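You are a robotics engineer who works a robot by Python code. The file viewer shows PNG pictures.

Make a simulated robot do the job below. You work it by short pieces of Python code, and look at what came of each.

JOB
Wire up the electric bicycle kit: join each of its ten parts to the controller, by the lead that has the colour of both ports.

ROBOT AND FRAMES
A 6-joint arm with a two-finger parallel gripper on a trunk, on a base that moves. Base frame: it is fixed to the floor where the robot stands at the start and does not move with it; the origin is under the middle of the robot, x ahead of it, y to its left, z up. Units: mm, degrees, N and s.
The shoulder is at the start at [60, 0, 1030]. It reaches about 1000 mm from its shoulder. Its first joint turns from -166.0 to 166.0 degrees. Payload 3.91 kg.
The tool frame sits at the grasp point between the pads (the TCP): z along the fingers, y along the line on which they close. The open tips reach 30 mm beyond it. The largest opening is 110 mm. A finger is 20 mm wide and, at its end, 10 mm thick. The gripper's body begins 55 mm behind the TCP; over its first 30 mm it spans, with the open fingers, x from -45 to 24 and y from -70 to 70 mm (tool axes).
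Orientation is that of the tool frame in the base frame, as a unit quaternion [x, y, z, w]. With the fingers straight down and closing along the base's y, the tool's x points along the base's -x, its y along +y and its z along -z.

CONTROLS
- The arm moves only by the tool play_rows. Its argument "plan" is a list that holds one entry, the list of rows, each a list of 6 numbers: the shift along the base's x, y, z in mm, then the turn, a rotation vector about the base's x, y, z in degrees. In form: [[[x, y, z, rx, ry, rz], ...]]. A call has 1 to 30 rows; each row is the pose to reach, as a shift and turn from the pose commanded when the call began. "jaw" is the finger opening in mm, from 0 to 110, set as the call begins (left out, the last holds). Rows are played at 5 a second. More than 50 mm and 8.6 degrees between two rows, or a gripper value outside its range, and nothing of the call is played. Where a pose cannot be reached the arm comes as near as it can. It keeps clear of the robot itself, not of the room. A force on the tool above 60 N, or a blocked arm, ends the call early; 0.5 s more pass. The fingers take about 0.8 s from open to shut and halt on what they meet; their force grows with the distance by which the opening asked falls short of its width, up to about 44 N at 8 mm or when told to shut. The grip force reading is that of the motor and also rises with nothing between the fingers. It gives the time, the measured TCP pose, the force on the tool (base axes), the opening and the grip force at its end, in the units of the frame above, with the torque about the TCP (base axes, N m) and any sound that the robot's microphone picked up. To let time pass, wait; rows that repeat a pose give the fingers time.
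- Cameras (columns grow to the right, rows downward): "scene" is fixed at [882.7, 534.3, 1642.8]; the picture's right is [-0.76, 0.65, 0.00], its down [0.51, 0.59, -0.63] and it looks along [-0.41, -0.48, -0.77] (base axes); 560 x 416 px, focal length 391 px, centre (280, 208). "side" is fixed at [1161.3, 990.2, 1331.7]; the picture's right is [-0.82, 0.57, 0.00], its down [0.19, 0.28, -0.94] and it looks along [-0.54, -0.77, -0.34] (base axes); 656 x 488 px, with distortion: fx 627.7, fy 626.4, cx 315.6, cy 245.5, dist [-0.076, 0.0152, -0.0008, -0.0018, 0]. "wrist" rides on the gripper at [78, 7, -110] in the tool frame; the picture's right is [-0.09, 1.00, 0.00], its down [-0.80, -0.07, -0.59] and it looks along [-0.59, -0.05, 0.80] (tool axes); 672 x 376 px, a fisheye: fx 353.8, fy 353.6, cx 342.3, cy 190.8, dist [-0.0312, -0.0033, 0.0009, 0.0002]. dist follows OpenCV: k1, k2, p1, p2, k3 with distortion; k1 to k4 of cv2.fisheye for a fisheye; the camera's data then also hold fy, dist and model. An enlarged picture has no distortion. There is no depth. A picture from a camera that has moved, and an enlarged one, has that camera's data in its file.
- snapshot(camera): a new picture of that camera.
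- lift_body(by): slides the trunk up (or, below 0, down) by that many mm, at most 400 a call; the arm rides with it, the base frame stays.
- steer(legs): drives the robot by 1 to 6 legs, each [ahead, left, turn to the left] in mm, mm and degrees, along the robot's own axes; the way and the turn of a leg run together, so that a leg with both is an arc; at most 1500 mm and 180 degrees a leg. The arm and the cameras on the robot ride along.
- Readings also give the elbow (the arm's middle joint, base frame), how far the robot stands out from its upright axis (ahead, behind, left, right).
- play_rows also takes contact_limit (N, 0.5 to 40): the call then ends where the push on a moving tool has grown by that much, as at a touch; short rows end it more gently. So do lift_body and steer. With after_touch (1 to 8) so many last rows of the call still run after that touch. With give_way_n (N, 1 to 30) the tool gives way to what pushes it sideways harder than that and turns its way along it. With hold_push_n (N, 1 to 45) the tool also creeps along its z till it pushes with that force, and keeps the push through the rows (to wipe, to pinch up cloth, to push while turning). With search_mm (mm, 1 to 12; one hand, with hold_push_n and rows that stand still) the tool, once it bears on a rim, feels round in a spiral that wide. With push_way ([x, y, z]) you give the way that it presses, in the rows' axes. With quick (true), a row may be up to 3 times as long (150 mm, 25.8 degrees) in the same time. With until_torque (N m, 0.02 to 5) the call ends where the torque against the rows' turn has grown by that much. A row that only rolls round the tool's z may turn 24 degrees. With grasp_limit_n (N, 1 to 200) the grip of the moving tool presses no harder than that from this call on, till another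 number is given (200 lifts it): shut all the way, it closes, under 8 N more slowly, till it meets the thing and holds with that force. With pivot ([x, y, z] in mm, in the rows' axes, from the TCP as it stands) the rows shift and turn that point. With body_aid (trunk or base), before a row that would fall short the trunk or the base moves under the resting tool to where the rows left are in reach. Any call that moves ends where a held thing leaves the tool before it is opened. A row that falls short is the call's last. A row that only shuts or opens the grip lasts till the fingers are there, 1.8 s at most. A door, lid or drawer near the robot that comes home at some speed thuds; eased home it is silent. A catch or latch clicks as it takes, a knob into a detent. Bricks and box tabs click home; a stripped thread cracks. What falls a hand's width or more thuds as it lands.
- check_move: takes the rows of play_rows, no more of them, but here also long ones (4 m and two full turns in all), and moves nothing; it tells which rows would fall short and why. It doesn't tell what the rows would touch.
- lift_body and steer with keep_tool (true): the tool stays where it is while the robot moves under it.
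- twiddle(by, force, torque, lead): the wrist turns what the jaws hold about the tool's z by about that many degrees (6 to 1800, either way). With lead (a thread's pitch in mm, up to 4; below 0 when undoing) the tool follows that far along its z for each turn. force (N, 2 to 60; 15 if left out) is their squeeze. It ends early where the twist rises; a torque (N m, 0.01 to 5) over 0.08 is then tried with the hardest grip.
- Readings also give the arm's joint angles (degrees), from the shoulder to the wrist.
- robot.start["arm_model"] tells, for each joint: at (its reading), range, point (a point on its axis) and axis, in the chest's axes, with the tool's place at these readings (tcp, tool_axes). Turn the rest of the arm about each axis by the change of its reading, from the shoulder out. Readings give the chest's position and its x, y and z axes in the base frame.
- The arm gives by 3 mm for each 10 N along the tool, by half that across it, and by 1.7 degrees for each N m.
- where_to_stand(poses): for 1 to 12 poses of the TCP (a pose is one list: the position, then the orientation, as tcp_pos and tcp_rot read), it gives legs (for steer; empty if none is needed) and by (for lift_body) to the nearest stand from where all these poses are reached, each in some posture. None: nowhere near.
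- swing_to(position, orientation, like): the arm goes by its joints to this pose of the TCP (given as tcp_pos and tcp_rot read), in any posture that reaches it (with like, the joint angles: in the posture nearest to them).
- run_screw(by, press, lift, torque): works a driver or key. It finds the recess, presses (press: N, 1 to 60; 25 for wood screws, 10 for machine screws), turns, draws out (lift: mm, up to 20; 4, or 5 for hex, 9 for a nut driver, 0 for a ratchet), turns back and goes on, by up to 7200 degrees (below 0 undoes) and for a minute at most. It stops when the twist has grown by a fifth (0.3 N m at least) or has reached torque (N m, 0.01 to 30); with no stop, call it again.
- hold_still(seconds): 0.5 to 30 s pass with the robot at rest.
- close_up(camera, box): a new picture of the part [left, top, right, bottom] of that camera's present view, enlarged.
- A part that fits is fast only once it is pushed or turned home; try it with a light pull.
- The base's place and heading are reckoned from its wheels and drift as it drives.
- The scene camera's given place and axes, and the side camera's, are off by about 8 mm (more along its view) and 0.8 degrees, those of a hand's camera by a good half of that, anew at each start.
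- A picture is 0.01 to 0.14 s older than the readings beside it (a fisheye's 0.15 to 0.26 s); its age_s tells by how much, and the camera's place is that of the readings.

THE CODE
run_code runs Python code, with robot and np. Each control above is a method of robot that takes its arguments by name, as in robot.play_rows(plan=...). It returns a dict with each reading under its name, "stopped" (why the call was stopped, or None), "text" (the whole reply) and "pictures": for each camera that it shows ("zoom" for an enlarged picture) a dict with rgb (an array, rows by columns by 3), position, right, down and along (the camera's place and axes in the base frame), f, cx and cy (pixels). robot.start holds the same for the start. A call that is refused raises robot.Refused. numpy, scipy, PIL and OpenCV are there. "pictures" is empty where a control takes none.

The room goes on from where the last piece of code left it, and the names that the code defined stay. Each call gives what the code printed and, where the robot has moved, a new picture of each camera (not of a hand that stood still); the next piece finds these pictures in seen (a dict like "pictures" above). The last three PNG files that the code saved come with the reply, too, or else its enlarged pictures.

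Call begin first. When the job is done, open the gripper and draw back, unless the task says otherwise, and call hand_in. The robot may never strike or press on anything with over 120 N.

Request:
begin()

```text
The code runs in /workdir/runs/start0.
t: 0.0
tcp_pos: [289.1, 385.5, 1116.1]
tcp_rot: [-0.001, 1.0, -0.001, 0.0]
force: [0.4, -0.1, 0.3]
torque: [-0.01, 0.02, 0.02]
finger_gap: 109.7
grip_force: 0.1
joint angles: [-67.5, 20.4, 0.0, 82.4, 0.0, 77.2, 67.5]
elbow: [101.2, 95.2, 1449.2]
trunk travel left (down, up): [-445.0, 95.0]
robot x, y, heading: [0.8, -0.2, -0.1]
stands out: [336.0, 280.0, 458.0, 280.0]
chest position: [-0.5, 1.4, 1029.3]
chest axes: [[1.0, 0.0, -0.0001], [0.0, 1.0, -0.0012], [0.0001, 0.0012, 1.0]]
at 0 s; pictures: scene, wrist, side
```

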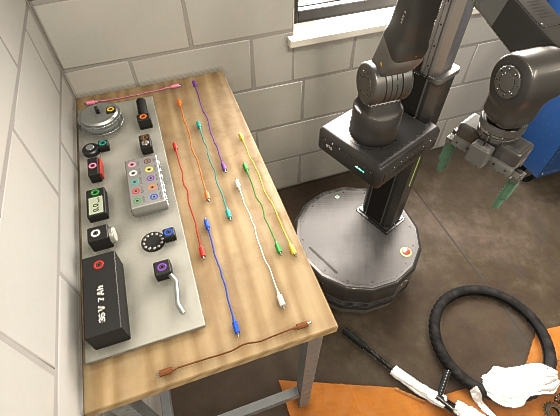

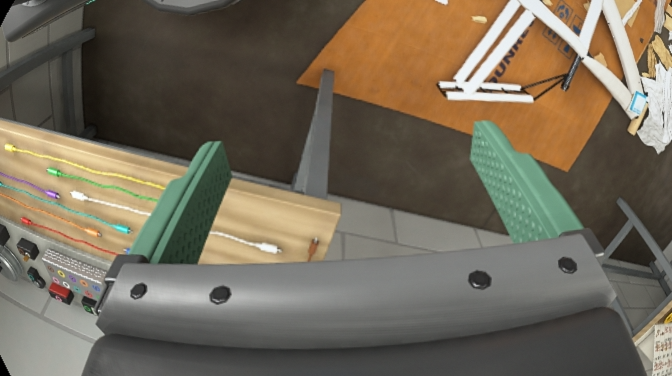

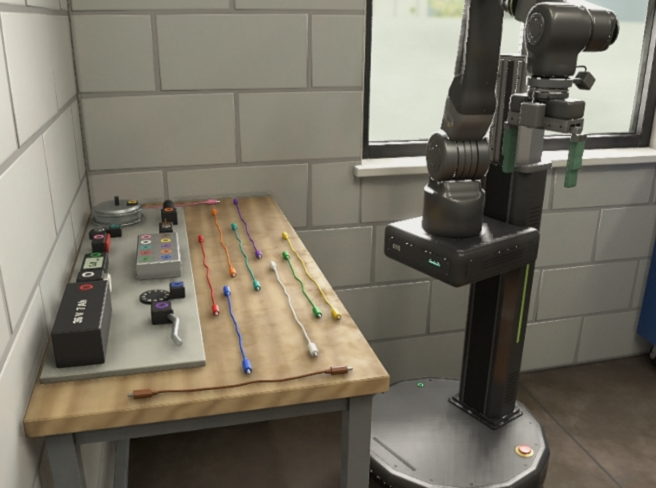

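```python
import numpy as np, cv2, json
from PIL import Image
print({k:v for k,v in robot.start.items() if k not in('pictures',)})
for k,p in robot.start['pictures'].items(): print(k,{a:b for a,b in p.items() if a!='rgb'})
r=robot.close_up(camera='scene',box=[70,70,210,200])
print(r['text']); print({a:b for a,b in r['pictures']['zoom'].items() if a!='rgb'})
Z1=r['pictures']['zoom']
r=robot.close_up(camera='scene',box=[70,190,230,370]);Z2=r['pictures']['zoom']
r=robot.close_up(camera='scene',box=[110,140,190,220]);Z3=r['pictures']['zoom']
```

```text
{'stopped': None, 'text': 't: 0.0\ntcp_pos: [289.1, 385.5, 1116.1]\ntcp_rot: [-0.001, 1.0, -0.001, 0.0]\nforce: [0.4, -0.1, 0.3]\ntorque: [-0.01, 0.02, 0.02]\nfinger_gap: 109.7\ngrip_force: 0.1\njoint angles: [-67.5, 20.4, 0.0, 82.4, 0.0, 77.2, 67.5]\nelbow: [101.2, 95.2, 1449.2]\ntrunk travel left (down, up): [-445.0, 95.0]\nrobot x, y, heading: [0.8, -0.2, -0.1]\nstands out: [336.0, 280.0, 458.0, 280.0]\nchest position: [-0.5, 1.4, 1029.3]\nchest axes: [[1.0, 0.0, -0.0001], [0.0, 1.0, -0.0012], [0.0001, 0.0012, 1.0]]', 't': 0.0, 'tcp_pos': [289.1, 385.5, 1116.1], 'tcp_rot': [-0.001, 1.0, -0.001, 0.0], 'force': [0.4, -0.1, 0.3], 'torque': [-0.01, 0.02, 0.02], 'finger_gap': 109.7, 'grip_force': 0.1, 'joint angles': [-67.5, 20.4, 0.0, 82.4, 0.0, 77.2, 67.5], 'elbow': [101.2, 95.2, 1449.2], 'trunk travel left (down, up)': [-445.0, 95.0], 'robot x, y, heading': [0.8, -0.2, -0.1], 'stands out': [336.0, 280.0, 458.0, 280.0], 'chest position': [-0.5, 1.4, 1029.3], 'chest axes': [[1.0, 0.0, -0.0001], [0.0, 1.0, -0.0012], [0.0001, 0.0012, 1.0]], 'arm_model': {'at': [-67.55, 20.42, 0.0, 82.39, 0.0, 77.18, 67.54], 'range': [[-164.0, 164.0], [-84.0, 118.0], [0.0, 0.0], [2.0, 152.0], [-164.0, 164.0], [-115.0, 115.0], [-172.0, 172.0]], 'point':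 [[59.9, -1.0, -179.9], [59.9, -1.2, 0.1], [77.1, 40.3, 121.1], [99.3, 93.7, 420.7], [138.0, 187.3, 346.5], [289.3, 383.1, 292.4], [289.3, 383.2, 222.4]], 'axis': [[0.0001, 0.0012, -1.0], [-0.9242, 0.3819, 0.0004], [0.0, 0.0, 0.0], [-0.9242, 0.3819, 0.0004], [0.3724, 0.9014, -0.2207], [-0.9242, 0.3819, 0.0003], [0.0001, 0.0012, -1.0]], 'slides': [False, False, False, False, False, False, False], 'tcp': [289.4, 383.4, 87.4], 'tool_axes': [[-1.0, -0.0001, -0.0001], [-0.0001, 1.0, 0.0012], [0.0001, 0.0012, -1.0]]}}
scene {'position': array([ 882.7,  534.3, 1642.8]), 'right': array([-0.758 ,  0.6522,  0.    ]), 'down': array([ 0.5052,  0.5871, -0.6325]), 'along': array([-0.4125, -0.4794, -0.7746]), 'f': 390.9, 'cx': 280.0, 'cy': 208.0, 'age_s': 0.09}
wrist {'position': array([ 210.4,  392.5, 1227.2]), 'right': array([ 0.0869,  0.9962, -0.0013]), 'down': array([ 0.8013, -0.0691,  0.5944]), 'along': array([ 0.592 , -0.0526, -0.8042]), 'f': 353.8, 'cx': 342.3, 'cy': 190.8, 'fy': 353.6, 'dist': array([-0.0312, -0.0033,  0.0009,  0.0002]), 'model': 'fisheye', 'age_s': 0.253}
side {'position': array([1161.3,  990.2, 1331.7]), 'right': array([-0.8202,  0.5721,  0.    ]), 'down': array([ 0.1942,  0.2783, -0.9407]), 'along': array([-0.5382, -0.7715, -0.3393]), 'f': 627.7, 'cx': 315.6, 'cy': 245.5, 'fy': 626.4, 'dist': array([-0.076 ,  0.0152, -0.0008, -0.0018,  0.    ]), 'model': 'radial', 'age_s': 0.093}
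3.20 times; it has an f, cx and cy of its own
{'position': array([ 882.7,  534.3, 1642.8]), 'right': array([-0.758 ,  0.6522,  0.    ]), 'down': array([ 0.5052,  0.5871, -0.6325]), 'along': array([-0.4125, -0.4794, -0.7746]), 'f': 1250.9, 'cx': 728.0, 'cy': 441.6, 'age_s': 0.09}
at 0 s; pictures: 002_zoom.png, 003_zoom.png, 004_zoom.png
```

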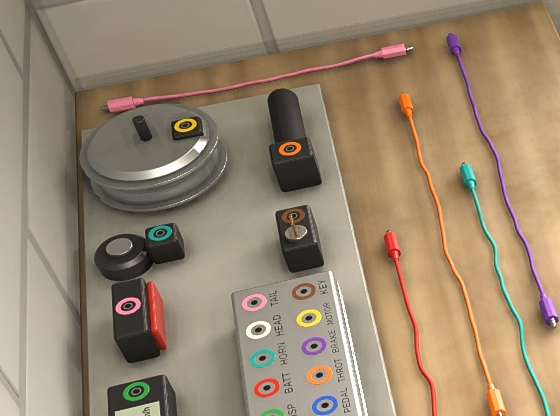

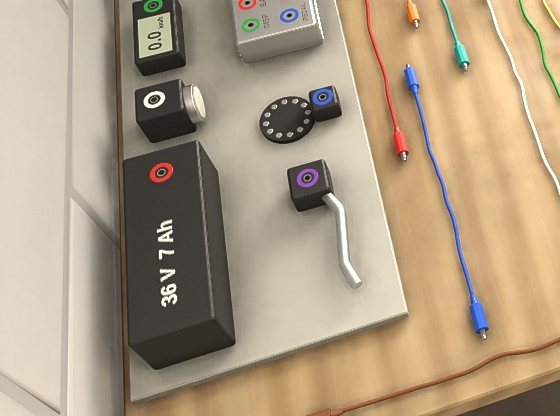

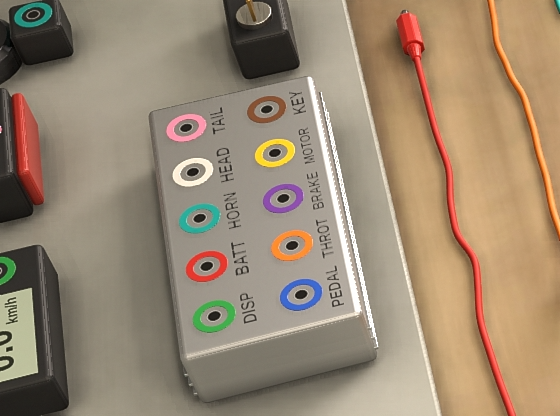

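```python
r=robot.close_up(camera='scene',box=[215,280,295,345]);Z4=r['pictures']['zoom']
r=robot.close_up(camera='side',box=[220,330,360,400]);Z5=r['pictures']['zoom']
r=robot.close_up(camera='side',box=[50,180,250,330]);Z6=r['pictures']['zoom']
```

```text
at 0 s; pictures: 005_zoom.png, 006_zoom.png, 007_zoom.png
```

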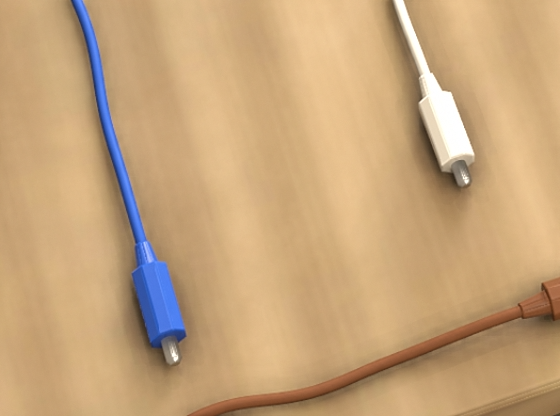

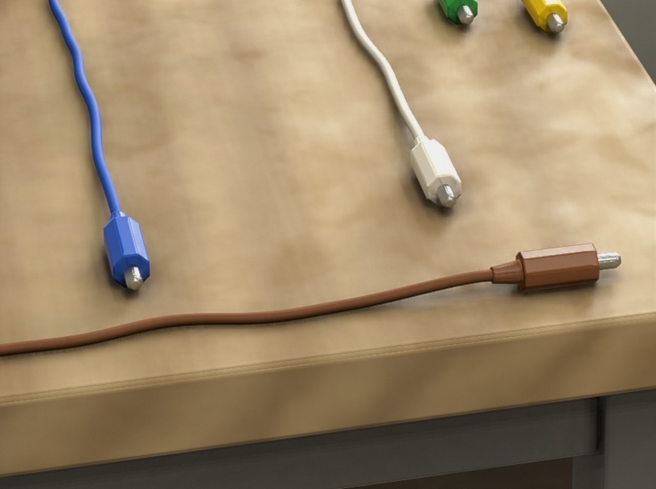

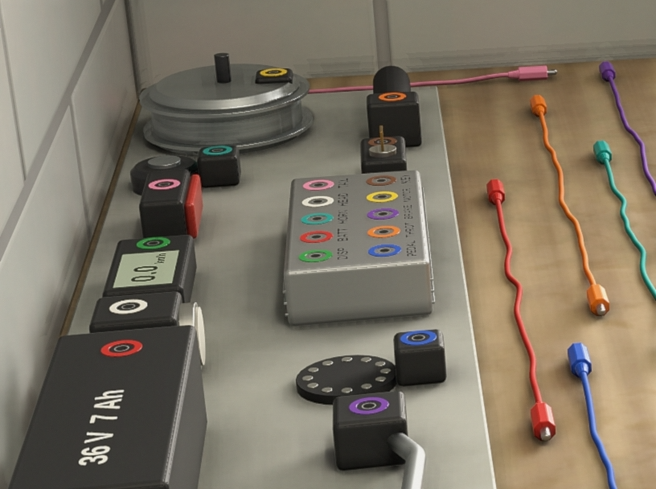

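```python
from scipy.spatial.transform import Rotation as Rot
np.set_printoptions(precision=2,suppress=True,linewidth=160)
def ray(p,u,v):
    fy=p.get('fy',p['f'])
    m=p.get('model')
    K=np.array([[p['f'],0,p['cx']],[0,fy,p['cy']],[0,0,1.]])
    pt=np.array([[[u,v]]],float)
    if m=='fisheye': x,y=cv2.fisheye.undistortPoints(pt,K,np.array(p['dist'],float))[0,0]
    elif m=='radial': x,y=cv2.undistortPoints(pt,K,np.array(p['dist'],float))[0,0]
    else: x,y=(u-p['cx'])/p['f'],(v-p['cy'])/fy
    d=np.array(p['right'])*x+np.array(p['down'])*y+np.array(p['along'])
    return np.array(p['position'],float),d/np.linalg.norm(d)
def proj(p,X):
    X=np.atleast_2d(np.array(X,float))-p['position']
    c=np.stack([X@p['right'],X@p['down'],X@p['along']],1)
    fy=p.get('fy',p['f']); m=p.get('model')
    K=np.array([[p['f'],0,p['cx']],[0,fy,p['cy']],[0,0,1.]])
    if m=='fisheye': o=cv2.fisheye.projectPoints(c[None],np.zeros(3),np.zeros(3),K,np.array(p['dist'],float))[0][0]
    elif m=='radial': o=cv2.projectPoints(c,np.zeros(3),np.zeros(3),K,np.array(p['dist'],float))[0][:,0]
    else: o=np.stack([c[:,0]/c[:,2]*p['f']+p['cx'],c[:,1]/c[:,2]*fy+p['cy']],1)
    return o if len(o)>1 else o[0]
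def onz(p,u,v,z):
    o,d=ray(p,u,v); return o+d*(z-o[2])/d[2]
def tri(obs):
    A=np.zeros((3,3));b=np.zeros(3);R=[]
    for p,u,v in obs:
        o,d=ray(p,u,v);M=np.eye(3)-np.outer(d,d);A+=M;b+=M@o;R.append((o,M))
    X=np.linalg.solve(A,b)
    return X,np.array([np.linalg.norm(M@(X-o)) for o,M in R])
S0=robot.start['pictures']['scene'];D0=robot.start['pictures']['side']
for n,a,b in [('tail',(Z3,186,127),(Z6,318,185)),('key',(Z3,267,109),(Z6,382,180)),('disp',(Z3,214,316),(Z6,315,256)),('pedal',(Z3,301,294),(Z6,385,250)),
 ('motor',(Z1,185,125),(Z6,273,72)),('throt',(Z1,289,149),(Z6,392,96)),('keyp',(Z1,293,216),(Z6,382,142)),('horn',(Z1,161,233),(Z6,216,150)),('tailp',(Z1,128,305),(Z6,164,184)),('dispp',(Z1,136,391),(Z6,153,243)),('headp',(Z2,154,99),(Z6,128,306)),('batt',(Z2,161,172),(Z6,121,348)),('pedalp',(Z2,322,97),(Z6,419,337)),('brake',(Z2,307,178),(Z6,368,405)),
 ('bluetip',(Z4,173,361),(Z5,136,284)),('whitetip',(Z4,464,183),(Z5,448,200)),('blueback',(Z4,141,243),(Z5,115,213)),('browntail',(Z4,520,311),(Z5,492,275)),('corner',(S0,337,322),(D0,389,376)),('corner2',(S0,222,70),(D0,273,194)),('boardc',(S0,204,323),(D0,205,361))]:
    print(n,*tri([a,b]))
```

```text
tail [ 689.   -357.61  855.56] [11. 11.]
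key [ 648.19 -339.45  856.79] [10.49 10.49]
disp [ 741.84 -224.05  854.59] [10.46 10.46]
pedal [ 700.68 -207.27  855.37] [9.99 9.99]
motor [ 626.2  -622.87  867.78] [12. 12.]
throt [ 560.97 -530.02  859.06] [11.06 11.06]
keyp [ 603.6  -448.62  848.68] [11.17 11.17]
horn [ 710.45 -517.87  842.61] [12.75 12.75]
tailp [ 776.05 -434.11  851.12] [11.67 11.67]
dispp [ 813.34 -339.95  842.52] [11.26 11.26]
headp [ 870.59 -192.75  859.53] [10.72 10.72]
batt [902.82 -87.45 877.71] [10.15 10.15]
pedalp [728.28 -91.57 840.85] [9.15 9.15]
brake [792.92 -10.63 843.72] [9.43 9.43]
bluetip [747.99 226.71 804.71] [7.6 7.6]
whitetip [630.82 243.23 806.82] [7.56 7.56]
blueback [732.57 186.27 807.72] [8.58 8.58]
browntail [646.37 291.04 805.46] [7.2 7.2]
corner [555.02 341.17 790.67] [7.08 7.08]
corner2 [ 173.93 -643.16  817.09] [8.73 8.73]
boardc [788.1  152.14 804.53] [8.03 8.03]
at 0 s; pictures: none, as the robot has not moved
```

```python
r=robot.close_up(camera='side',box=[470,0,650,200]);G1=r['pictures']['zoom']
r=robot.close_up(camera='scene',box=[420,50,560,220]);G2=r['pictures']['zoom']
AM=robot.start['arm_model']
q0=np.array(AM['at']);PT=np.array(AM['point']);AX=np.array(AM['axis']);TCP0=np.array(AM['tcp']);RT0=np.array(AM['tool_axes']).T
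RNG=np.array(AM['range'])
def fk(q,chest,allp=False):
    R=np.eye(3);t=np.zeros(3);P=[];A=[]
    for i in range(7):
        P.append(R@PT[i]+t+chest);A.append(R@AX[i])
        if i==2: continue
        Ri=Rot.from_rotvec(AX[i]/np.linalg.norm(AX[i])*np.radians(q[i]-q0[i])).as_matrix()
        t=t+R@(PT[i]-Ri@PT[i]);R=R@Ri
    if allp: return R@TCP0+t+chest,R@RT0,np.array(P),np.array(A)
    return R@TCP0+t+chest,R@RT0
CH=np.array(robot.start['chest position'])
p,R,P,A=fk(np.zeros(7),CH,True);print(p,R,P,A,sep='\n')
```

```text
[  59.39  -66.13 2024.34]
[[ 1.  0.  0.]
 [-0.  1. -0.]
 [-0.  0.  1.]]
[[  59.4     0.4   849.4 ]
 [  59.4     0.17 1029.4 ]
 [  59.42    0.02 1158.47]
 [   9.4    -0.36 1459.47]
 [  59.42   -0.55 1574.64]
 [  59.47  -65.93 1819.34]
 [  59.46  -66.   1889.34]]
[[ 0.  0. -1.]
 [ 0.  1.  0.]
 [ 0.  0.  0.]
 [ 0.  1.  0.]
 [ 0. -0.  1.]
 [ 0.  1.  0.]
 [ 0. -0.  1.]]
at 0 s; pictures: 008_zoom.png, 009_zoom.png
```

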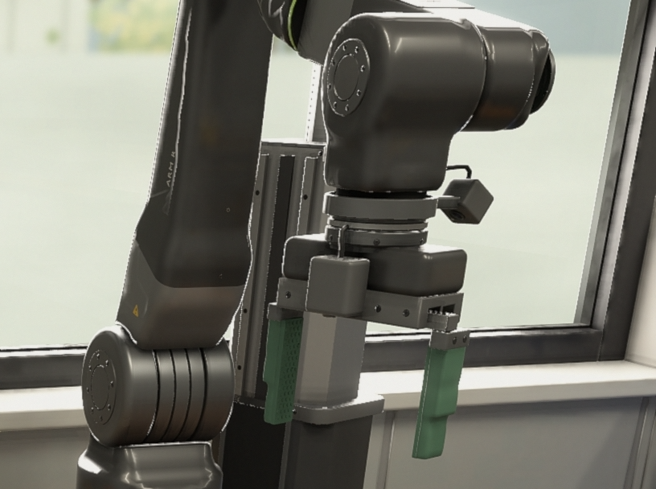

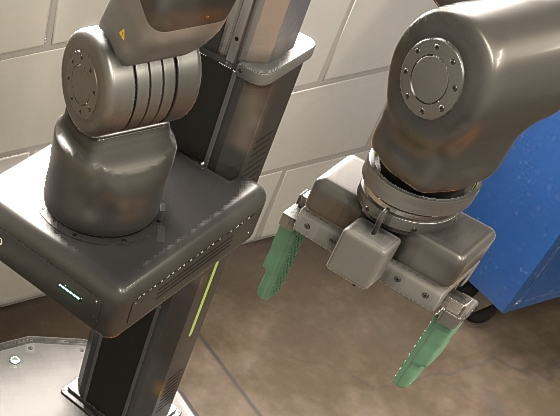

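```python
import pickle,os
ang=np.radians(-21.2)
U=np.array([np.cos(ang),np.sin(ang),0]);V=np.array([-np.sin(ang),np.cos(ang),0]);ZZ=np.array([0,0,1.])
TB=np.stack([U,V,ZZ],1)
def W(u,v=None,z=None):
    a=np.array([u,v,z],float) if v is not None else np.array(u,float)
    return a@TB.T
def T(p): return np.array(p,float)@TB
def unit(a): a=np.array(a,float);return a/np.linalg.norm(a)
ST={'r':robot.start}
def upd(r):
    if 'tcp_pos' in r: ST['r']=r
    return r
def pose(r=None):
    r=r or ST['r'];return np.array(r['tcp_pos'],float),Rot.from_quat(r['tcp_rot']).as_matrix()
def show(r=None):
    r=r or ST['r'];p,R=pose(r)
    print('t',r['t'],'uvz',T(p),'z',T(R[:,2]),'x',T(R[:,0]),'F',T(r['force']),'gap',r['finger_gap'],r['grip_force'],'q',r['joint angles'],'stop',r['stopped'])
def Rzx(z,x):
    z=unit(z);x=np.array(x,float);x=unit(x-z*(x@z));return np.stack([x,np.cross(z,x),z],1)
def rows_to(p0,R0,way,step=40,dstep=7,ease=True):
    rows=[];pa,Ra=p0,R0
    for pb,Rb in way:
        rv=Rot.from_matrix(Rb@Ra.T).as_rotvec()
        n=max(1,int(np.ceil(max(np.linalg.norm(pb-pa)/step,np.degrees(np.linalg.norm(rv))/dstep))))
        for s in np.arange(1,n+1)/n:
            Rs=Rot.from_rotvec(rv*s).as_matrix()@Ra
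            rows.append((pa+(pb-pa)*s,Rs))
        pa,Ra=pb,Rb
    return rows
def rel(p0,R0,rows): return [[float(x) for x in list(p-p0)+list(Rot.from_matrix(R@R0.T).as_rotvec(degrees=True))] for p,R in rows]
def path(way,step=40,dstep=7,**kw):
    p0,R0=pose();rows=rows_to(p0,R0,way,step,dstep)
    while rows:
        part,rows=rows[:30],rows[30:]
        r=upd(robot.play_rows(plan=[rel(p0,R0,part)],**kw))
        if r['stopped']: print('STOPPED',r['stopped']);return r
        p0,R0=part[-1]
    return r
def goto(p,R=None,**kw):
    if R is None: R=pose()[1]
    return path([(np.array(p,float),R)],**kw)
def ik(p,R,q,chest=None):
    chest=np.array(ST['r']['chest position']) if chest is None else chest
    q=np.array(q,float);idx=[0,1,3,4,5,6]
    for it in range(100):
        pp,RR,P,A=fk(q,chest,True)
        e=np.r_[p-pp,300*Rot.from_matrix(R@RR.T).as_rotvec()]
        if np.linalg.norm(e)<.05: break
        J=np.stack([np.r_[np.cross(A[i],pp-P[i]),300*A[i]] for i in idx],1)
        dq=np.linalg.solve(J.T@J+25*np.eye(6),J.T@e)
        dq*=min(1,.2/np.abs(dq).max());q[idx]+=np.degrees(dq)
    return q,np.linalg.norm(e)
RD=Rzx(-ZZ,-U)
p0,R0=pose()
print(robot.check_move(plan=[rel(p0,R0,[(W(520,0,1120),RD)])])['text'])
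r=goto(W(520,0,1120),RD);print(r['text']);show()
```

```text
every row is in reach
t: 4.3
tcp_pos: [484.1, -186.5, 1120.3]
tcp_rot: [0.183, 0.983, 0.003, -0.001]
force: [0.3, -0.8, -0.6]
torque: [-0.03, -0.02, 0.0]
finger_gap: 109.7
grip_force: 0.1
joint angles: [15.9, 22.2, 0.0, 79.2, 0.2, 78.6, 5.3]
elbow: [170.6, -29.4, 1447.3]
joints allow a turn about the tool's z of: [160.0, -170.0]
trunk travel left (down, up): [-445.0, 95.0]
robot x, y, heading: [0.8, -0.2, -0.1]
stands out: [546.0, 280.0, 280.0, 280.0]
chest position: [0.1, -0.4, 1029.7]
chest axes: [[1.0, 0.0, -0.0007], [0.0, 1.0, 0.0004], [0.0007, -0.0004, 1.0]]
t 4.3 uvz [ 518.78    1.18 1120.3 ] z [-0.    0.01 -1.  ] x [-1. -0.  0.] F [ 0.57 -0.64 -0.6 ] gap 109.7 0.1 q [15.9, 22.2, 0.0, 79.2, 0.2, 78.6, 5.3] stop None
at 4 s; pictures: scene, wrist, side
```

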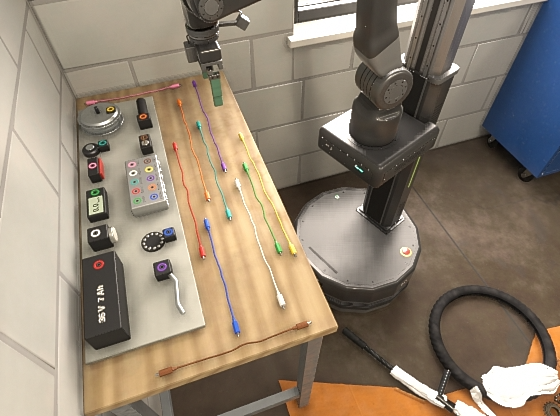

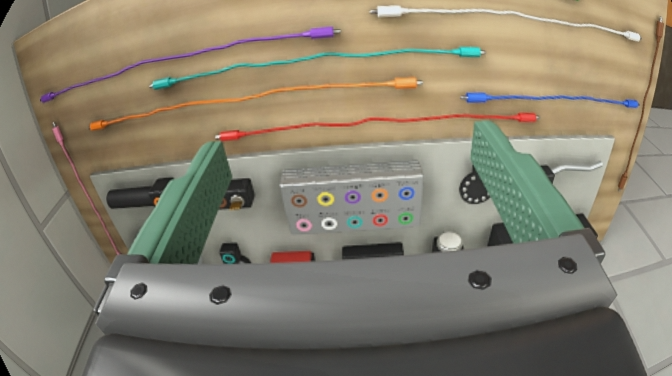

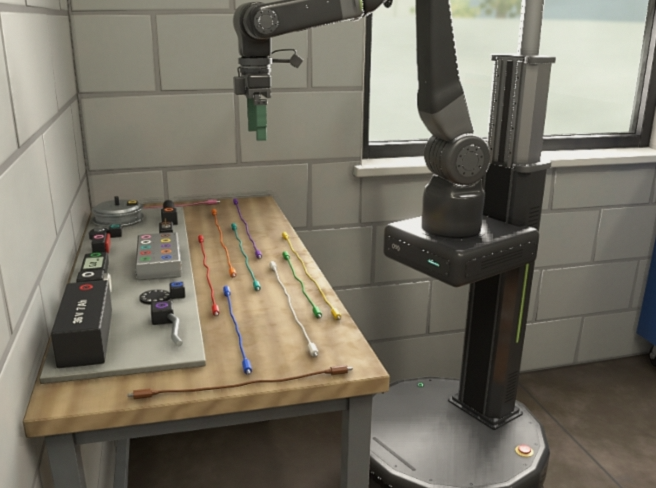

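```python
def zoom(cam,X,half=56,aspect=None):
    s=ST.get('cam_'+cam)
    if cam=='wrist': s=wcam_nom()
    elif s is None: s=robot.start['pictures'][cam]
    u,v=proj(s,X)
    Wd,H={'wrist':(672,376),'scene':(560,416),'side':(656,488)}[cam]
    hv=half*H/Wd
    u=min(max(u,half),Wd-half);v=min(max(v,hv),H-hv)
    z=robot.close_up(camera=cam,box=[int(round(u-half)),int(round(v-hv)),int(round(u+half)),int(round(v+hv))])['pictures']['zoom']
    z['pose']=pose()
    return z
w0=robot.start['pictures']['wrist'];p_,R_=pose(robot.start)
CP=R_.T@(w0['position']-p_);CR=R_.T@np.stack([w0['right'],w0['down'],w0['along']],1)
print(CP,CR)
def wcam_nom(pR=None):
    p,R=pR or pose();c=dict(w0);c.pop('rgb');A=R@CR
    c.update(position=p+R@CP,right=A[:,0],down=A[:,1],along=A[:,2]);return c
r=goto(W(640,0,1000),RD);show()
z=zoom('wrist',W(750,-10,855),130)
print({a:b for a,b in z.items() if a!='rgb'},z['rgb'].shape)
print(wcam_nom())
Image.fromarray(z['rgb']).save('a.png')
```

```text
[  78.69    6.94 -111.11] [[-0.09 -0.8  -0.59]
 [ 1.   -0.07 -0.05]
 [-0.   -0.59  0.8 ]]
t 5.8 uvz [ 641.43   -2.83 1000.7 ] z [-0. -0. -1.] x [-1.  0.  0.] F [ 0.52 -0.23 -0.7 ] gap 109.7 0.0 q [17.0, 43.5, 0.0, 66.6, 0.0, 69.9, 4.2] stop None
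{'position': array([ 527.4, -198.9, 1109.6]), 'right': array([0.44, 0.9 , 0.  ]), 'down': array([ 0.72, -0.36,  0.59]), 'along': array([ 0.53, -0.26, -0.8 ]), 'f': 853.6, 'cx': 328.2, 'cy': 339.3, 'age_s': 0.228, 'pose': (array([ 597. , -234.6, 1000.7]), array([[-0.93,  0.36, -0.  ],
       [ 0.36,  0.93,  0.  ],
       [ 0.  , -0.  , -1.  ]]))} (672, 672, 3)
{'position': array([ 526.37, -199.72, 1111.97]), 'right': array([0.44, 0.9 , 0.  ]), 'down': array([ 0.72, -0.36,  0.59]), 'along': array([ 0.53, -0.26, -0.81]), 'f': 353.8, 'cx': 342.3, 'cy': 190.8, 'fy': 353.6, 'dist': array([-0.03, -0.  ,  0.  ,  0.  ]), 'model': 'fisheye', 'age_s': 0.253}
at 6 s; pictures: scene, wrist, side, a.png
```

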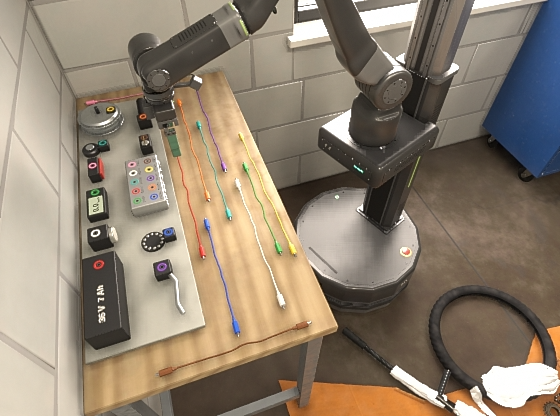

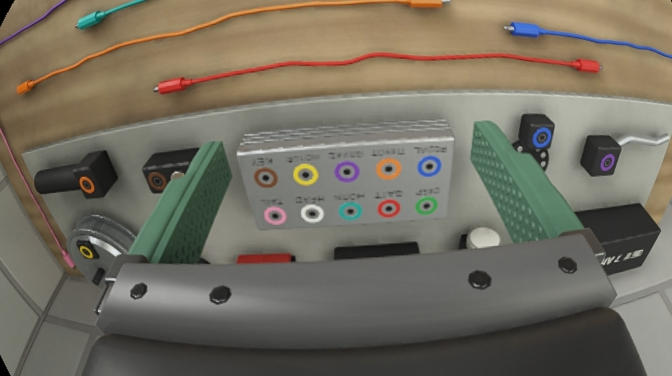

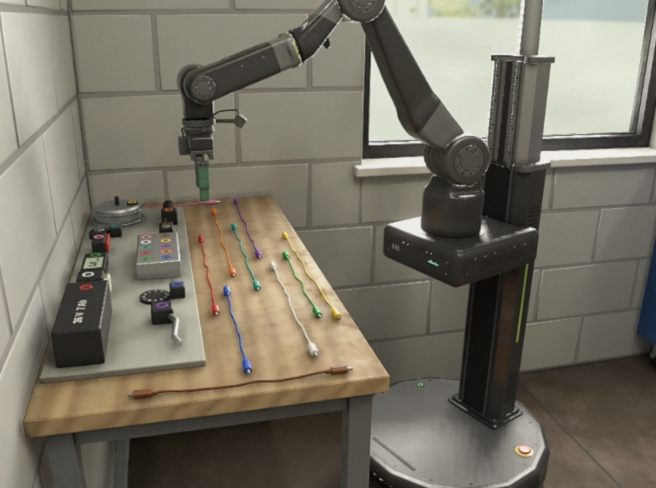

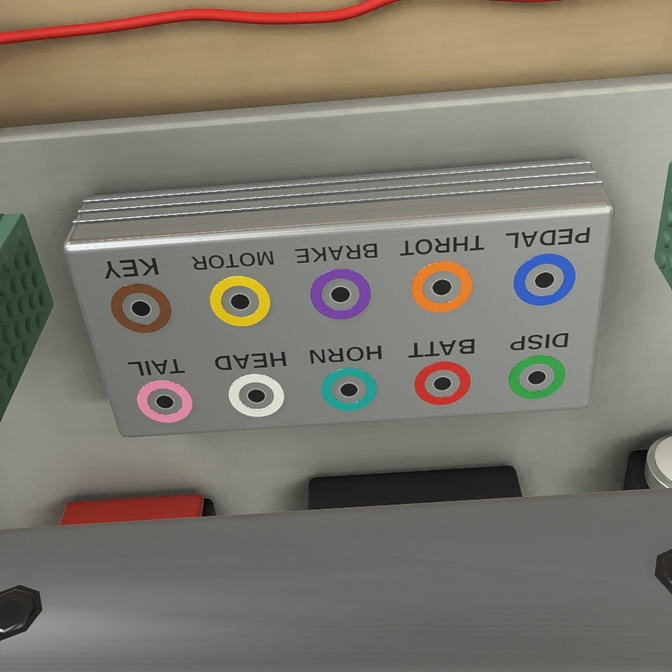

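```python
LOG=[]
def upd(r):
    if 'tcp_pos' in r:
        ST['r']=r
        w=r.get('pictures',{}).get('wrist')
        if w is not None:
            p,R=np.array(r['tcp_pos']),Rot.from_quat(r['tcp_rot']).as_matrix()
            LOG.append((p,R,w['position'],np.stack([w['right'],w['down'],w['along']],1),np.array(r['joint angles']),np.array(r['chest position'])))
    return r
def RT(tilt,yaw):
    # tool leans so that it points 'tilt' degrees from down toward heading yaw (table frame); camera behind/below
    h=U*np.cos(np.radians(yaw))+V*np.sin(np.radians(yaw));t=np.radians(tilt)
    return Rzx(-ZZ*np.cos(t)+h*np.sin(t),-h*np.cos(t)-ZZ*np.sin(t))
def lookpose(X,R,d,up=8):
    # TCP pose so that camera sees X at distance d, 'up' degrees above its axis
    A=R@CR;dirn=A[:,2]*np.cos(np.radians(up))-A[:,1]*np.sin(np.radians(up))
    return X-dirn*d-R@CP
CAL=[z]
C0=W(750,-10,855)
views=[(0,0,260,5),(-30,0,280,5),(-20,40,280,5),(0,50,270,0),(20,25,330,5),(25,-10,330,5),(10,-50,280,5),(-20,-60,270,10),(-20,-20,380,10)]
for t,y,d,up in views:
    R=RT(t,y);p=lookpose(C0,R,d,up);q,e=ik(p,R,ST['r']['joint angles']);print(T(p),q,e)
```

```text
[693.53  -5.05 965.68] [17.56 52.03  0.   56.82 -0.07 71.12  3.66] 0.03517226422936759
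[755.96  -4.14 999.05] [ 18.23  90.46   0.   -24.27   2.21 143.48   4.35] 14.610828683599085
[731.57 -17.81 997.9 ] [ 15.58  65.07   0.    29.59 -11.45 101.8  -35.09] 0.0018565118189897442
[692.37 -67.55 961.05] [ 23.2   52.88   0.    55.97  -0.07  71.12 -51.98] 0.00045141846489538497
[614.66 -64.12 983.35] [ 27.    36.68   0.    81.67  14.21  45.14 -39.4 ] 0.010242863216654095
[597.62  25.14 970.18] [ 10.87  34.01   0.    97.3  -19.46  26.36  36.1 ] 0.0001303899409222427
[697.91  61.2  969.19] [ 8.91 50.35  0.   61.91 -9.98 63.38 66.42] 0.0003770307609302053
[756.1  -13.43 991.8 ] [ 23.66  66.72   0.    22.07  17.07 101.7   59.48] 0.004060671120926107
[ 746.88   -0.52 1101.04] [ 19.68  76.66   0.   -14.85  10.38 136.39  27.9 ] 0.03392291626355578
at 6 s; pictures: none, as the robot has not moved
```

```python
views=[(0,0,260,5),(-15,40,280,0),(0,50,280,0),(20,25,330,5),(30,0,300,5),(25,-30,300,10),(10,-50,280,5),(-15,-60,280,5),(-10,-20,380,0),(10,0,400,-5)]
for t,y,d,up in views:
    R=RT(t,y);p=lookpose(C0,R,d,up);q,e=ik(p,R,ST['r']['joint angles'])
    if e>1 or p[2]<945: print('skip',T(p),q);continue
    goto(p,R);upd(robot.hold_still(seconds=0.5));show()
    z=zoom('wrist',C0,135);z['q']=ST['r']['joint angles'];CAL.append(z)
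m=np.concatenate([np.concatenate([cv2.resize(c['rgb'],(336,336)) for c in (CAL+CAL)[i*4:i*4+4]],1) for i in range(3)],0)
Image.fromarray(m).save('a.png')
for c in CAL:
    p,R=c['pose'];A=np.stack([c['right'],c['down'],c['along']],1)
    print(R.T@(c['position']-p),Rot.from_matrix(R.T@A@CR.T).as_rotvec(degrees=True))
```

```text
t 7.1 uvz [694.59  -3.56 965.3 ] z [ 0. -0. -1.] x [-1.  0. -0.] F [ 0.94 -0.49 -0.4 ] gap 109.7 0.0 q [17.5, 51.9, 0.0, 56.9, -0.2, 71.0, 3.7] stop None
t 9.5 uvz [703.54 -39.88 987.7 ] z [-0.19 -0.17 -0.97] x [-0.74 -0.62  0.26] F [ 0.22 -0.02  0.6 ] gap 109.7 0.0 q [18.2, 58.0, 0.0, 43.8, -8.9, 90.0, -35.8] stop None
t 11.0 uvz [688.2  -71.14 969.6 ] z [ 0. -0. -1.] x [-0.64 -0.77  0.  ] F [-0.55  0.86  0.  ] gap 109.7 0.2 q [23.7, 51.6, 0.0, 56.6, -0.2, 71.5, -52.4] stop None
t 12.9 uvz [613.76 -65.05 983.5 ] z [ 0.31  0.14 -0.94] x [-0.85 -0.4  -0.34] F [-0.43 -0.27  0.6 ] gap 109.7 0.0 q [27.1, 36.6, 0.0, 81.6, 14.1, 45.4, -39.5] stop None
skip [610.69  -3.22 941.77] [ 15.91  37.21   0.    98.16 -10.52  14.95  14.72]
t 15.5 uvz [651.97  52.41 975.2 ] z [ 0.37 -0.21 -0.91] x [-0.78  0.45 -0.43] F [ 0.34  0.78 -0.6 ] gap 109.7 0.1 q [6.8, 40.5, 0.0, 85.7, -28.3, 38.4, 64.1] stop None
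t 17.2 uvz [697.19  61.91 969.4 ] z [ 0.11 -0.13 -0.99] x [-0.64  0.75 -0.17] F [0.19 0.07 0.3 ] gap 109.7 0.1 q [9.1, 50.3, 0.0, 61.7, -9.9, 63.7, 65.9] stop None
t 18.9 uvz [739.98  19.62 995.2 ] z [-0.13  0.22 -0.97] x [-0.48  0.84  0.26] F [ 0.39 -0.17  0.2 ] gap 109.7 0.0 q [19.9, 61.2, 0.0, 32.3, 12.9, 93.8, 61.4] stop None
t 21.0 uvz [ 649.78   38.7  1072.4 ] z [-0.16  0.06 -0.99] x [-0.92  0.34  0.17] F [-0.08 -0.35 -0.2 ] gap 109.7 0.0 q [14.8, 45.2, 0.0, 51.0, 4.6, 92.6, 26.4] stop None
t 23.0 uvz [ 535.49    6.49 1008.7 ] z [ 0.17 -0.   -0.99] x [-0.99  0.01 -0.17] F [ 0.22 -0.02 -0.6 ] gap 109.7 0.1 q [14.5, 27.4, 0.0, 93.2, -1.5, 49.7, 7.9] stop None
[  78.01    8.07 -108.75] [-0.02 -0.09 -0.08]
[  79.03    7.89 -109.8 ] [ 0.13  0.   -0.06]
[  78.53    6.14 -110.31] [-0.01 -0.03 -0.04]
[  79.93    7.26 -109.95] [ 0.08 -0.02 -0.12]
[  77.91    6.84 -108.78] [ 0.01  0.05 -0.12]
[  77.93    7.16 -110.6 ] [ 0.3  -0.06 -0.19]
[  77.06    7.92 -111.23] [ 0.05 -0.09 -0.02]
[  76.05    7.91 -110.03] [ 0.05  0.04 -0.01]
[  76.81    7.53 -108.95] [ 0.19  0.02 -0.04]
[  79.5     7.61 -109.15] [-0.01 -0.1   0.08]
at 23 s; pictures: scene, wrist, side, a.png
```

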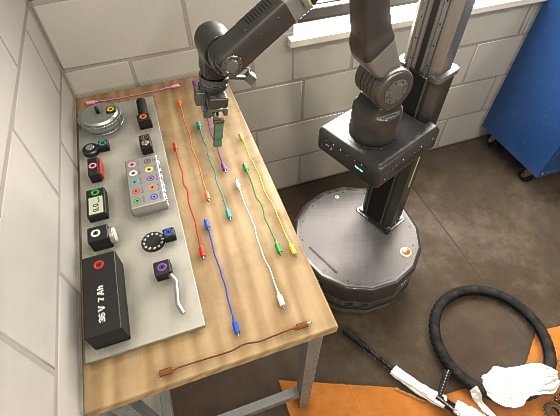

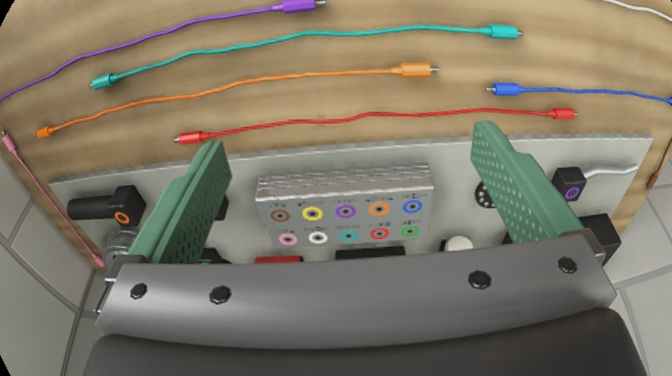

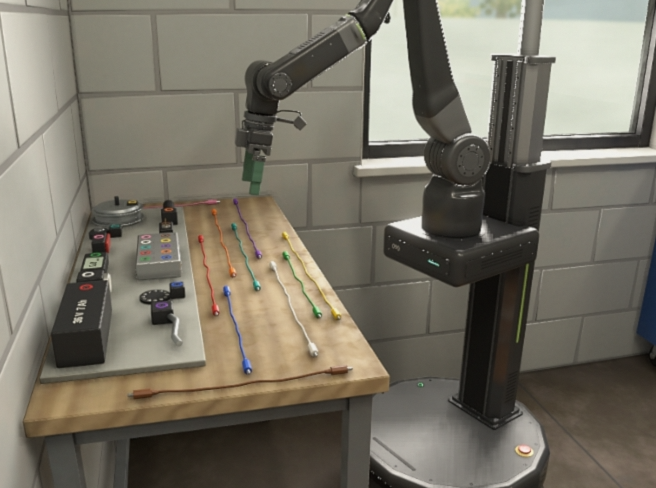

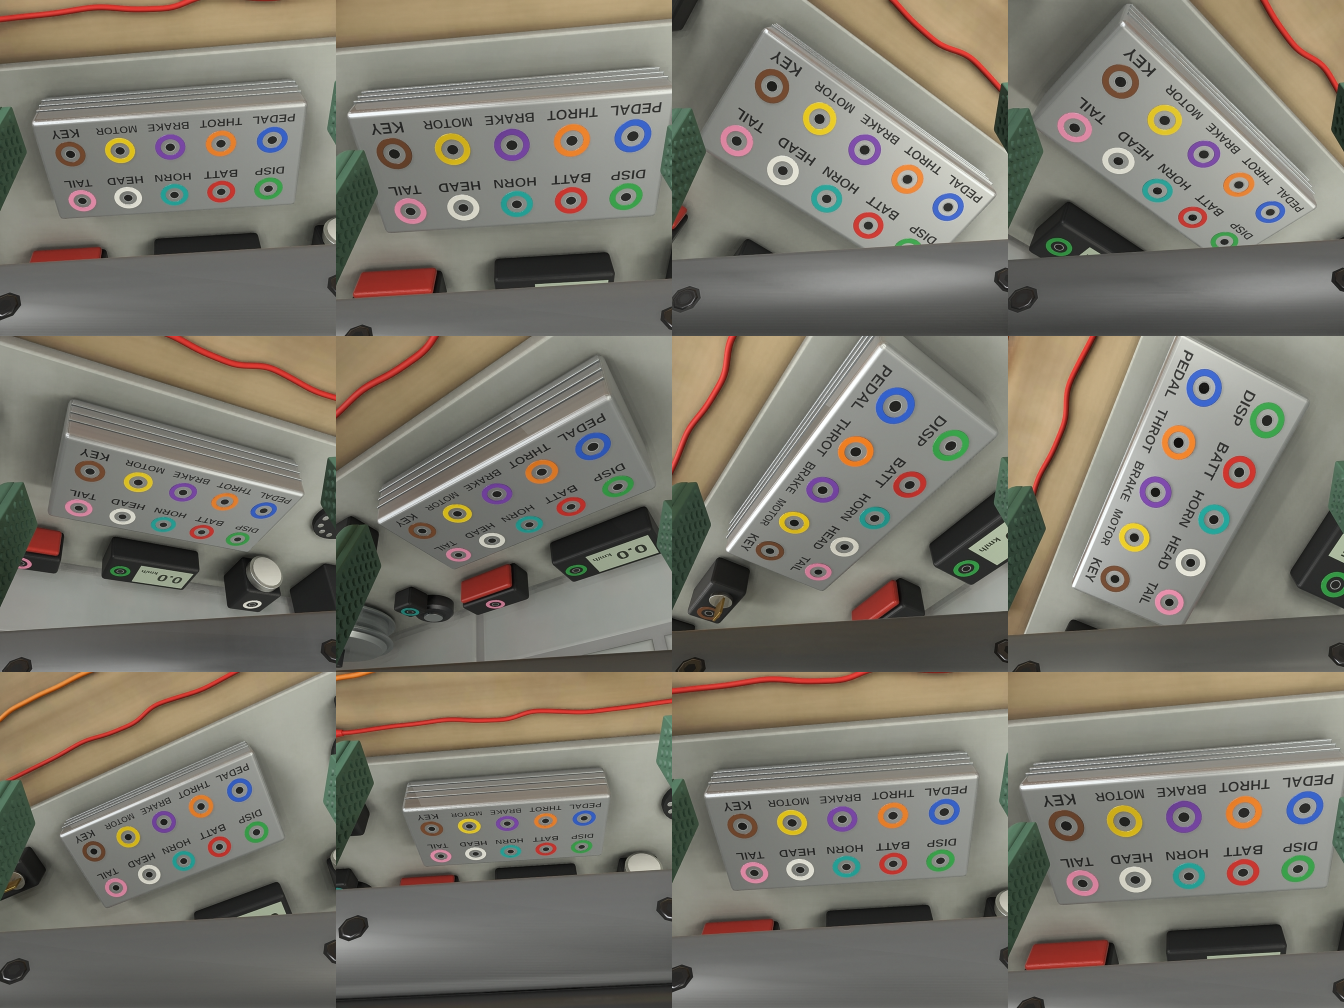

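```python
from scipy.optimize import least_squares
from scipy import ndimage as ndi
names=['brown','yellow','purple','orange','blue','pink','white','teal','red','green']
px0=[(141,308),(240,301),(340,294),(442,287),(544,280),(164,401),(256,395),(349,389),(442,383),(537,377)]
X0=np.array([onz(CAL[0],u,v,850) for u,v in px0]);print(T(X0))
def blobs(img,amin=15,amax=900):
    g=img.astype(float).max(2)
    lab,n=ndi.label(g<75);out=[]
    for i,sl in enumerate(ndi.find_objects(lab)):
        m=lab[sl]==i+1;a=m.sum()
        if amin<a<amax and a>0.55*m.size:
            y0,x0=max(sl[0].start-2,0),max(sl[1].start-2,0)
            gg=g[y0:sl[0].stop+2,x0:sl[1].stop+2];mm=ndi.binary_dilation(lab[y0:sl[0].stop+2,x0:sl[1].stop+2]==i+1,iterations=2)
            w=np.clip((110-gg)/60,0,1)*mm;cy,cx=ndi.center_of_mass(w);out.append((x0+cx,y0+cy,w.sum()))
    return np.array(out)
OBS=[]
for k,c in enumerate(CAL):
    b=blobs(c['rgb']);pr=proj(c,X0)
    best=None
    for j in range(10):
        for bb in b:
            s=bb[:2]-pr[j]
            if np.linalg.norm(s)>40: continue
            d=np.linalg.norm((pr+s)[:,None]-b[None,:,:2],axis=2)
            sc=np.minimum(d.min(1),12).sum()
            if best is None or sc<best[0]: best=(sc,s,d)
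    d=best[2];n=0
    for j in range(10):
        if d[j].min()<9: OBS.append((k,j,*b[d[j].argmin(),:2]));n+=1
    print(k,n,best[1])
def corr(c,x):
    A=np.stack([c['right'],c['down'],c['along']],1);o=dict(c)
    o['position']=c['position']+A@x[:3];B=A@Rot.from_rotvec(np.radians(x[3:6])).as_matrix()
    o.update(right=B[:,0],down=B[:,1],along=B[:,2]);return o
def usepose(c):
    o=dict(c);n=wcam_nom(c['pose'])
    for k in('position','right','down','along'):o[k]=n[k]
    return o
def resid(x,cams):
    cs=[corr(c,x) for c in cams];X=x[6:].reshape(-1,3)
    return np.concatenate([proj(cs[k],X[j])-(u,v) for k,j,u,v in OBS])
for cams in (CAL,[usepose(c) for c in CAL]):
    s=least_squares(resid,np.r_[np.zeros(6),X0.ravel()],args=(cams,))
    print(s.x[:6],np.sqrt(np.mean(s.fun**2)));print(T(s.x[6:].reshape(-1,3)))
    e=s.fun.reshape(-1,2);ks=np.array([o[0] for o in OBS]);print([e[ks==k].mean(0) for k in range(len(CAL))])
```

```text
[[734.2  -78.67 850.  ]
 [734.33 -41.93 850.  ]
 [734.5   -5.24 850.  ]
 [734.73  31.75 850.  ]
 [734.96  68.32 850.  ]
 [779.24 -79.29 850.  ]
 [779.38 -42.28 850.  ]
 [779.55  -5.26 850.  ]
 [779.72  31.36 850.  ]
 [779.95  68.37 850.  ]]
0 10 [-0.34  0.25]
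1 10 [ 3.58 -3.98]
2 9 [10.49 -4.44]
3 10 [12.83 -3.01]
4 10 [ 6.45 -0.91]
5 10 [-3.64  4.01]
6 10 [-3.49  8.61]
7 10 [-2.99  6.78]
8 10 [-3.57 -0.17]
9 10 [-0.96  1.79]
[-6.31 -2.37  5.96 -0.09  0.54 -0.1 ] 1.2452549801466406
[[730.57 -80.22 851.71]
 [730.58 -44.2  851.81]
 [730.59  -8.15 851.69]
 [730.59  27.93 851.69]
 [730.6   64.06 851.69]
 [774.7  -80.21 851.83]
 [774.75 -44.18 851.81]
 [774.79  -8.11 851.82]
 [774.81  28.   851.75]
 [774.6   64.11 851.87]]
[array([ 1.01, -1.09]), array([-1.58,  2.18]), array([ 1.88, -2.25]), array([-0.6 ,  0.92]), array([-0.75,  0.54]), array([ 1.4 , -0.88]), array([-0.24, -1.43]), array([-0.46,  0.45]), array([0.15, 0.6 ]), array([-0.64,  0.78])]
[-4.28 -1.82  8.56  0.04  0.52 -0.6 ] 1.389721648912413
[[730.92 -78.22 852.65]
 [730.72 -42.44 852.64]
 [730.53  -6.64 852.4 ]
 [730.33  29.2  852.28]
 [730.12  65.07 852.17]
 [774.71 -77.93 852.67]
 [774.54 -42.15 852.54]
 [774.37  -6.33 852.43]
 [774.18  29.53 852.24]
 [774.1   65.37 852.03]]
[array([ 4.74, -1.58]), array([ 0.14, -1.44]), array([-1.08,  0.38]), array([-1.39,  0.17]), array([0.  , 0.15]), array([-0.49, -0.03]), array([0.48, 1.47]), array([-0.82,  0.49]), array([-1.03,  0.51]), array([-0.94, -0.04])]
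at 23 s; pictures: none, as the robot has not moved
```

```python
Rm=Rot.from_matrix([c['pose'][1].T@np.stack([c['right'],c['down'],c['along']],1) for c in CAL]+[l[1].T@l[3] for l in LOG]).mean().as_matrix()
Pm=np.mean([c['pose'][1].T@(c['position']-c['pose'][0]) for c in CAL]+[l[1].T@(l[2]-l[0]) for l in LOG],0)
print(Pm,Rot.from_matrix(Rm@CR.T).as_rotvec(degrees=True)); print(np.array([l[1].T@(l[2]-l[0]) for l in LOG]))
CP=np.array([78.,7.3,-109.8]);CR=Rm
def mix(c,w):
    o=dict(c);n=wcam_nom(c['pose'])
    for k in('position','right','down','along'):o[k]=n[k]*w+c[k]*(1-w)
    return o
def resid2(x,cams,fs,sp=.6,sr=.05):
    n=len(cams);pv=x[9:9+6*n].reshape(n,6);X=x[9+6*n:].reshape(-1,3)
    cs=[]
    for c,d in zip(cams,pv):
        o=corr(c,x[:6]+d);o['f']=c['f']*(1+x[6]*.01);o['cx']=c['cx']+x[7];o['cy']=c['cy']+x[8];cs.append(o)
    e=np.concatenate([proj(cs[k],X[j])-(u,v) for k,j,u,v in OBS])/.2
    return np.r_[e,(pv[:,:3]/sp).ravel(),(pv[:,3:]/sr).ravel(),x[6]/fs,x[7:9]/.001]
for w in (0,.5,1):
  for fs in(1e-3,2):
    cams=[mix(c,w) for c in CAL]
    s=least_squares(resid2,np.r_[np.zeros(69),X0.ravel()],args=(cams,fs))
    pv=s.x[9:69].reshape(10,6);X=T(s.x[69:].reshape(-1,3))
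    sd=np.sqrt(np.diag(np.linalg.inv(s.jac.T@s.jac)))
    print(w,s.x[:7],'sd',sd[:7],'pix',.2*np.sqrt(np.mean(s.fun[:2*len(OBS)]**2)),'pv',pv.std(0),X.mean(0),X[4]-X[0],X[5]-X[0],s.cost)
```

```text
[  78.08    7.43 -109.76] [ 0.08 -0.03 -0.06]
[]
0 [-3.78 -1.82  8.11  0.1   0.1  -0.04 -0.  ] sd [0.56 0.66 1.39 0.06 0.09 0.12 0.  ] pix 0.04875446810651905 pv [0.4  0.53 1.14 0.02 0.02 0.04] [752.67  -7.96 851.14] [  0.67 143.43  -0.33] [43.84 -0.19  0.04] 34.44722372382949
0 [-3.79 -1.77  8.16  0.11  0.1  -0.03 -0.28] sd [0.56 0.66 1.4  0.06 0.09 0.12 0.33] pix 0.05011249427391308 pv [0.4  0.51 1.13 0.02 0.02 0.04] [752.7   -7.93 851.1 ] [  0.67 143.8   -0.3 ] [43.97 -0.2   0.02] 34.10161490247118
0.5 [-3.62 -1.58  6.96  0.1   0.19 -0.1  -0.  ] sd [0.56 0.66 1.4  0.06 0.09 0.12 0.  ] pix 0.03885339363420409 pv [0.4  0.24 0.91 0.01 0.02 0.03] [752.67  -7.24 851.7 ] [  0.38 143.74  -0.24] [43.94 -0.11  0.04] 21.286168428114106
0.5 [-3.62 -1.56  6.98  0.11  0.19 -0.1  -0.12] sd [0.56 0.66 1.4  0.06 0.09 0.12 0.34] pix 0.039063083160977445 pv [0.4  0.23 0.91 0.01 0.02 0.03] [752.68  -7.22 851.68] [  0.38 143.9   -0.23] [43.99 -0.12  0.03] 21.22193776353059
1 [-3.45 -1.34  5.79  0.1   0.28 -0.17  0.  ] sd [0.56 0.66 1.4  0.06 0.09 0.12 0.  ] pix 0.04251578437527757 pv [0.56 0.24 0.8  0.02 0.02 0.05] [752.66  -6.51 852.26] [  0.09 144.06  -0.15] [44.04 -0.03  0.04] 24.93644792146267
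1 [-3.45 -1.35  5.78  0.1   0.28 -0.17  0.04] sd [0.56 0.66 1.4  0.06 0.09 0.12 0.34] pix 0.042610514981242145 pv [0.56 0.24 0.8  0.02 0.02 0.05] [752.66  -6.52 852.26] [  0.09 144.01  -0.16] [44.02 -0.03  0.05] 24.929902962734413
at 23 s; pictures: none, as the robot has not moved
```

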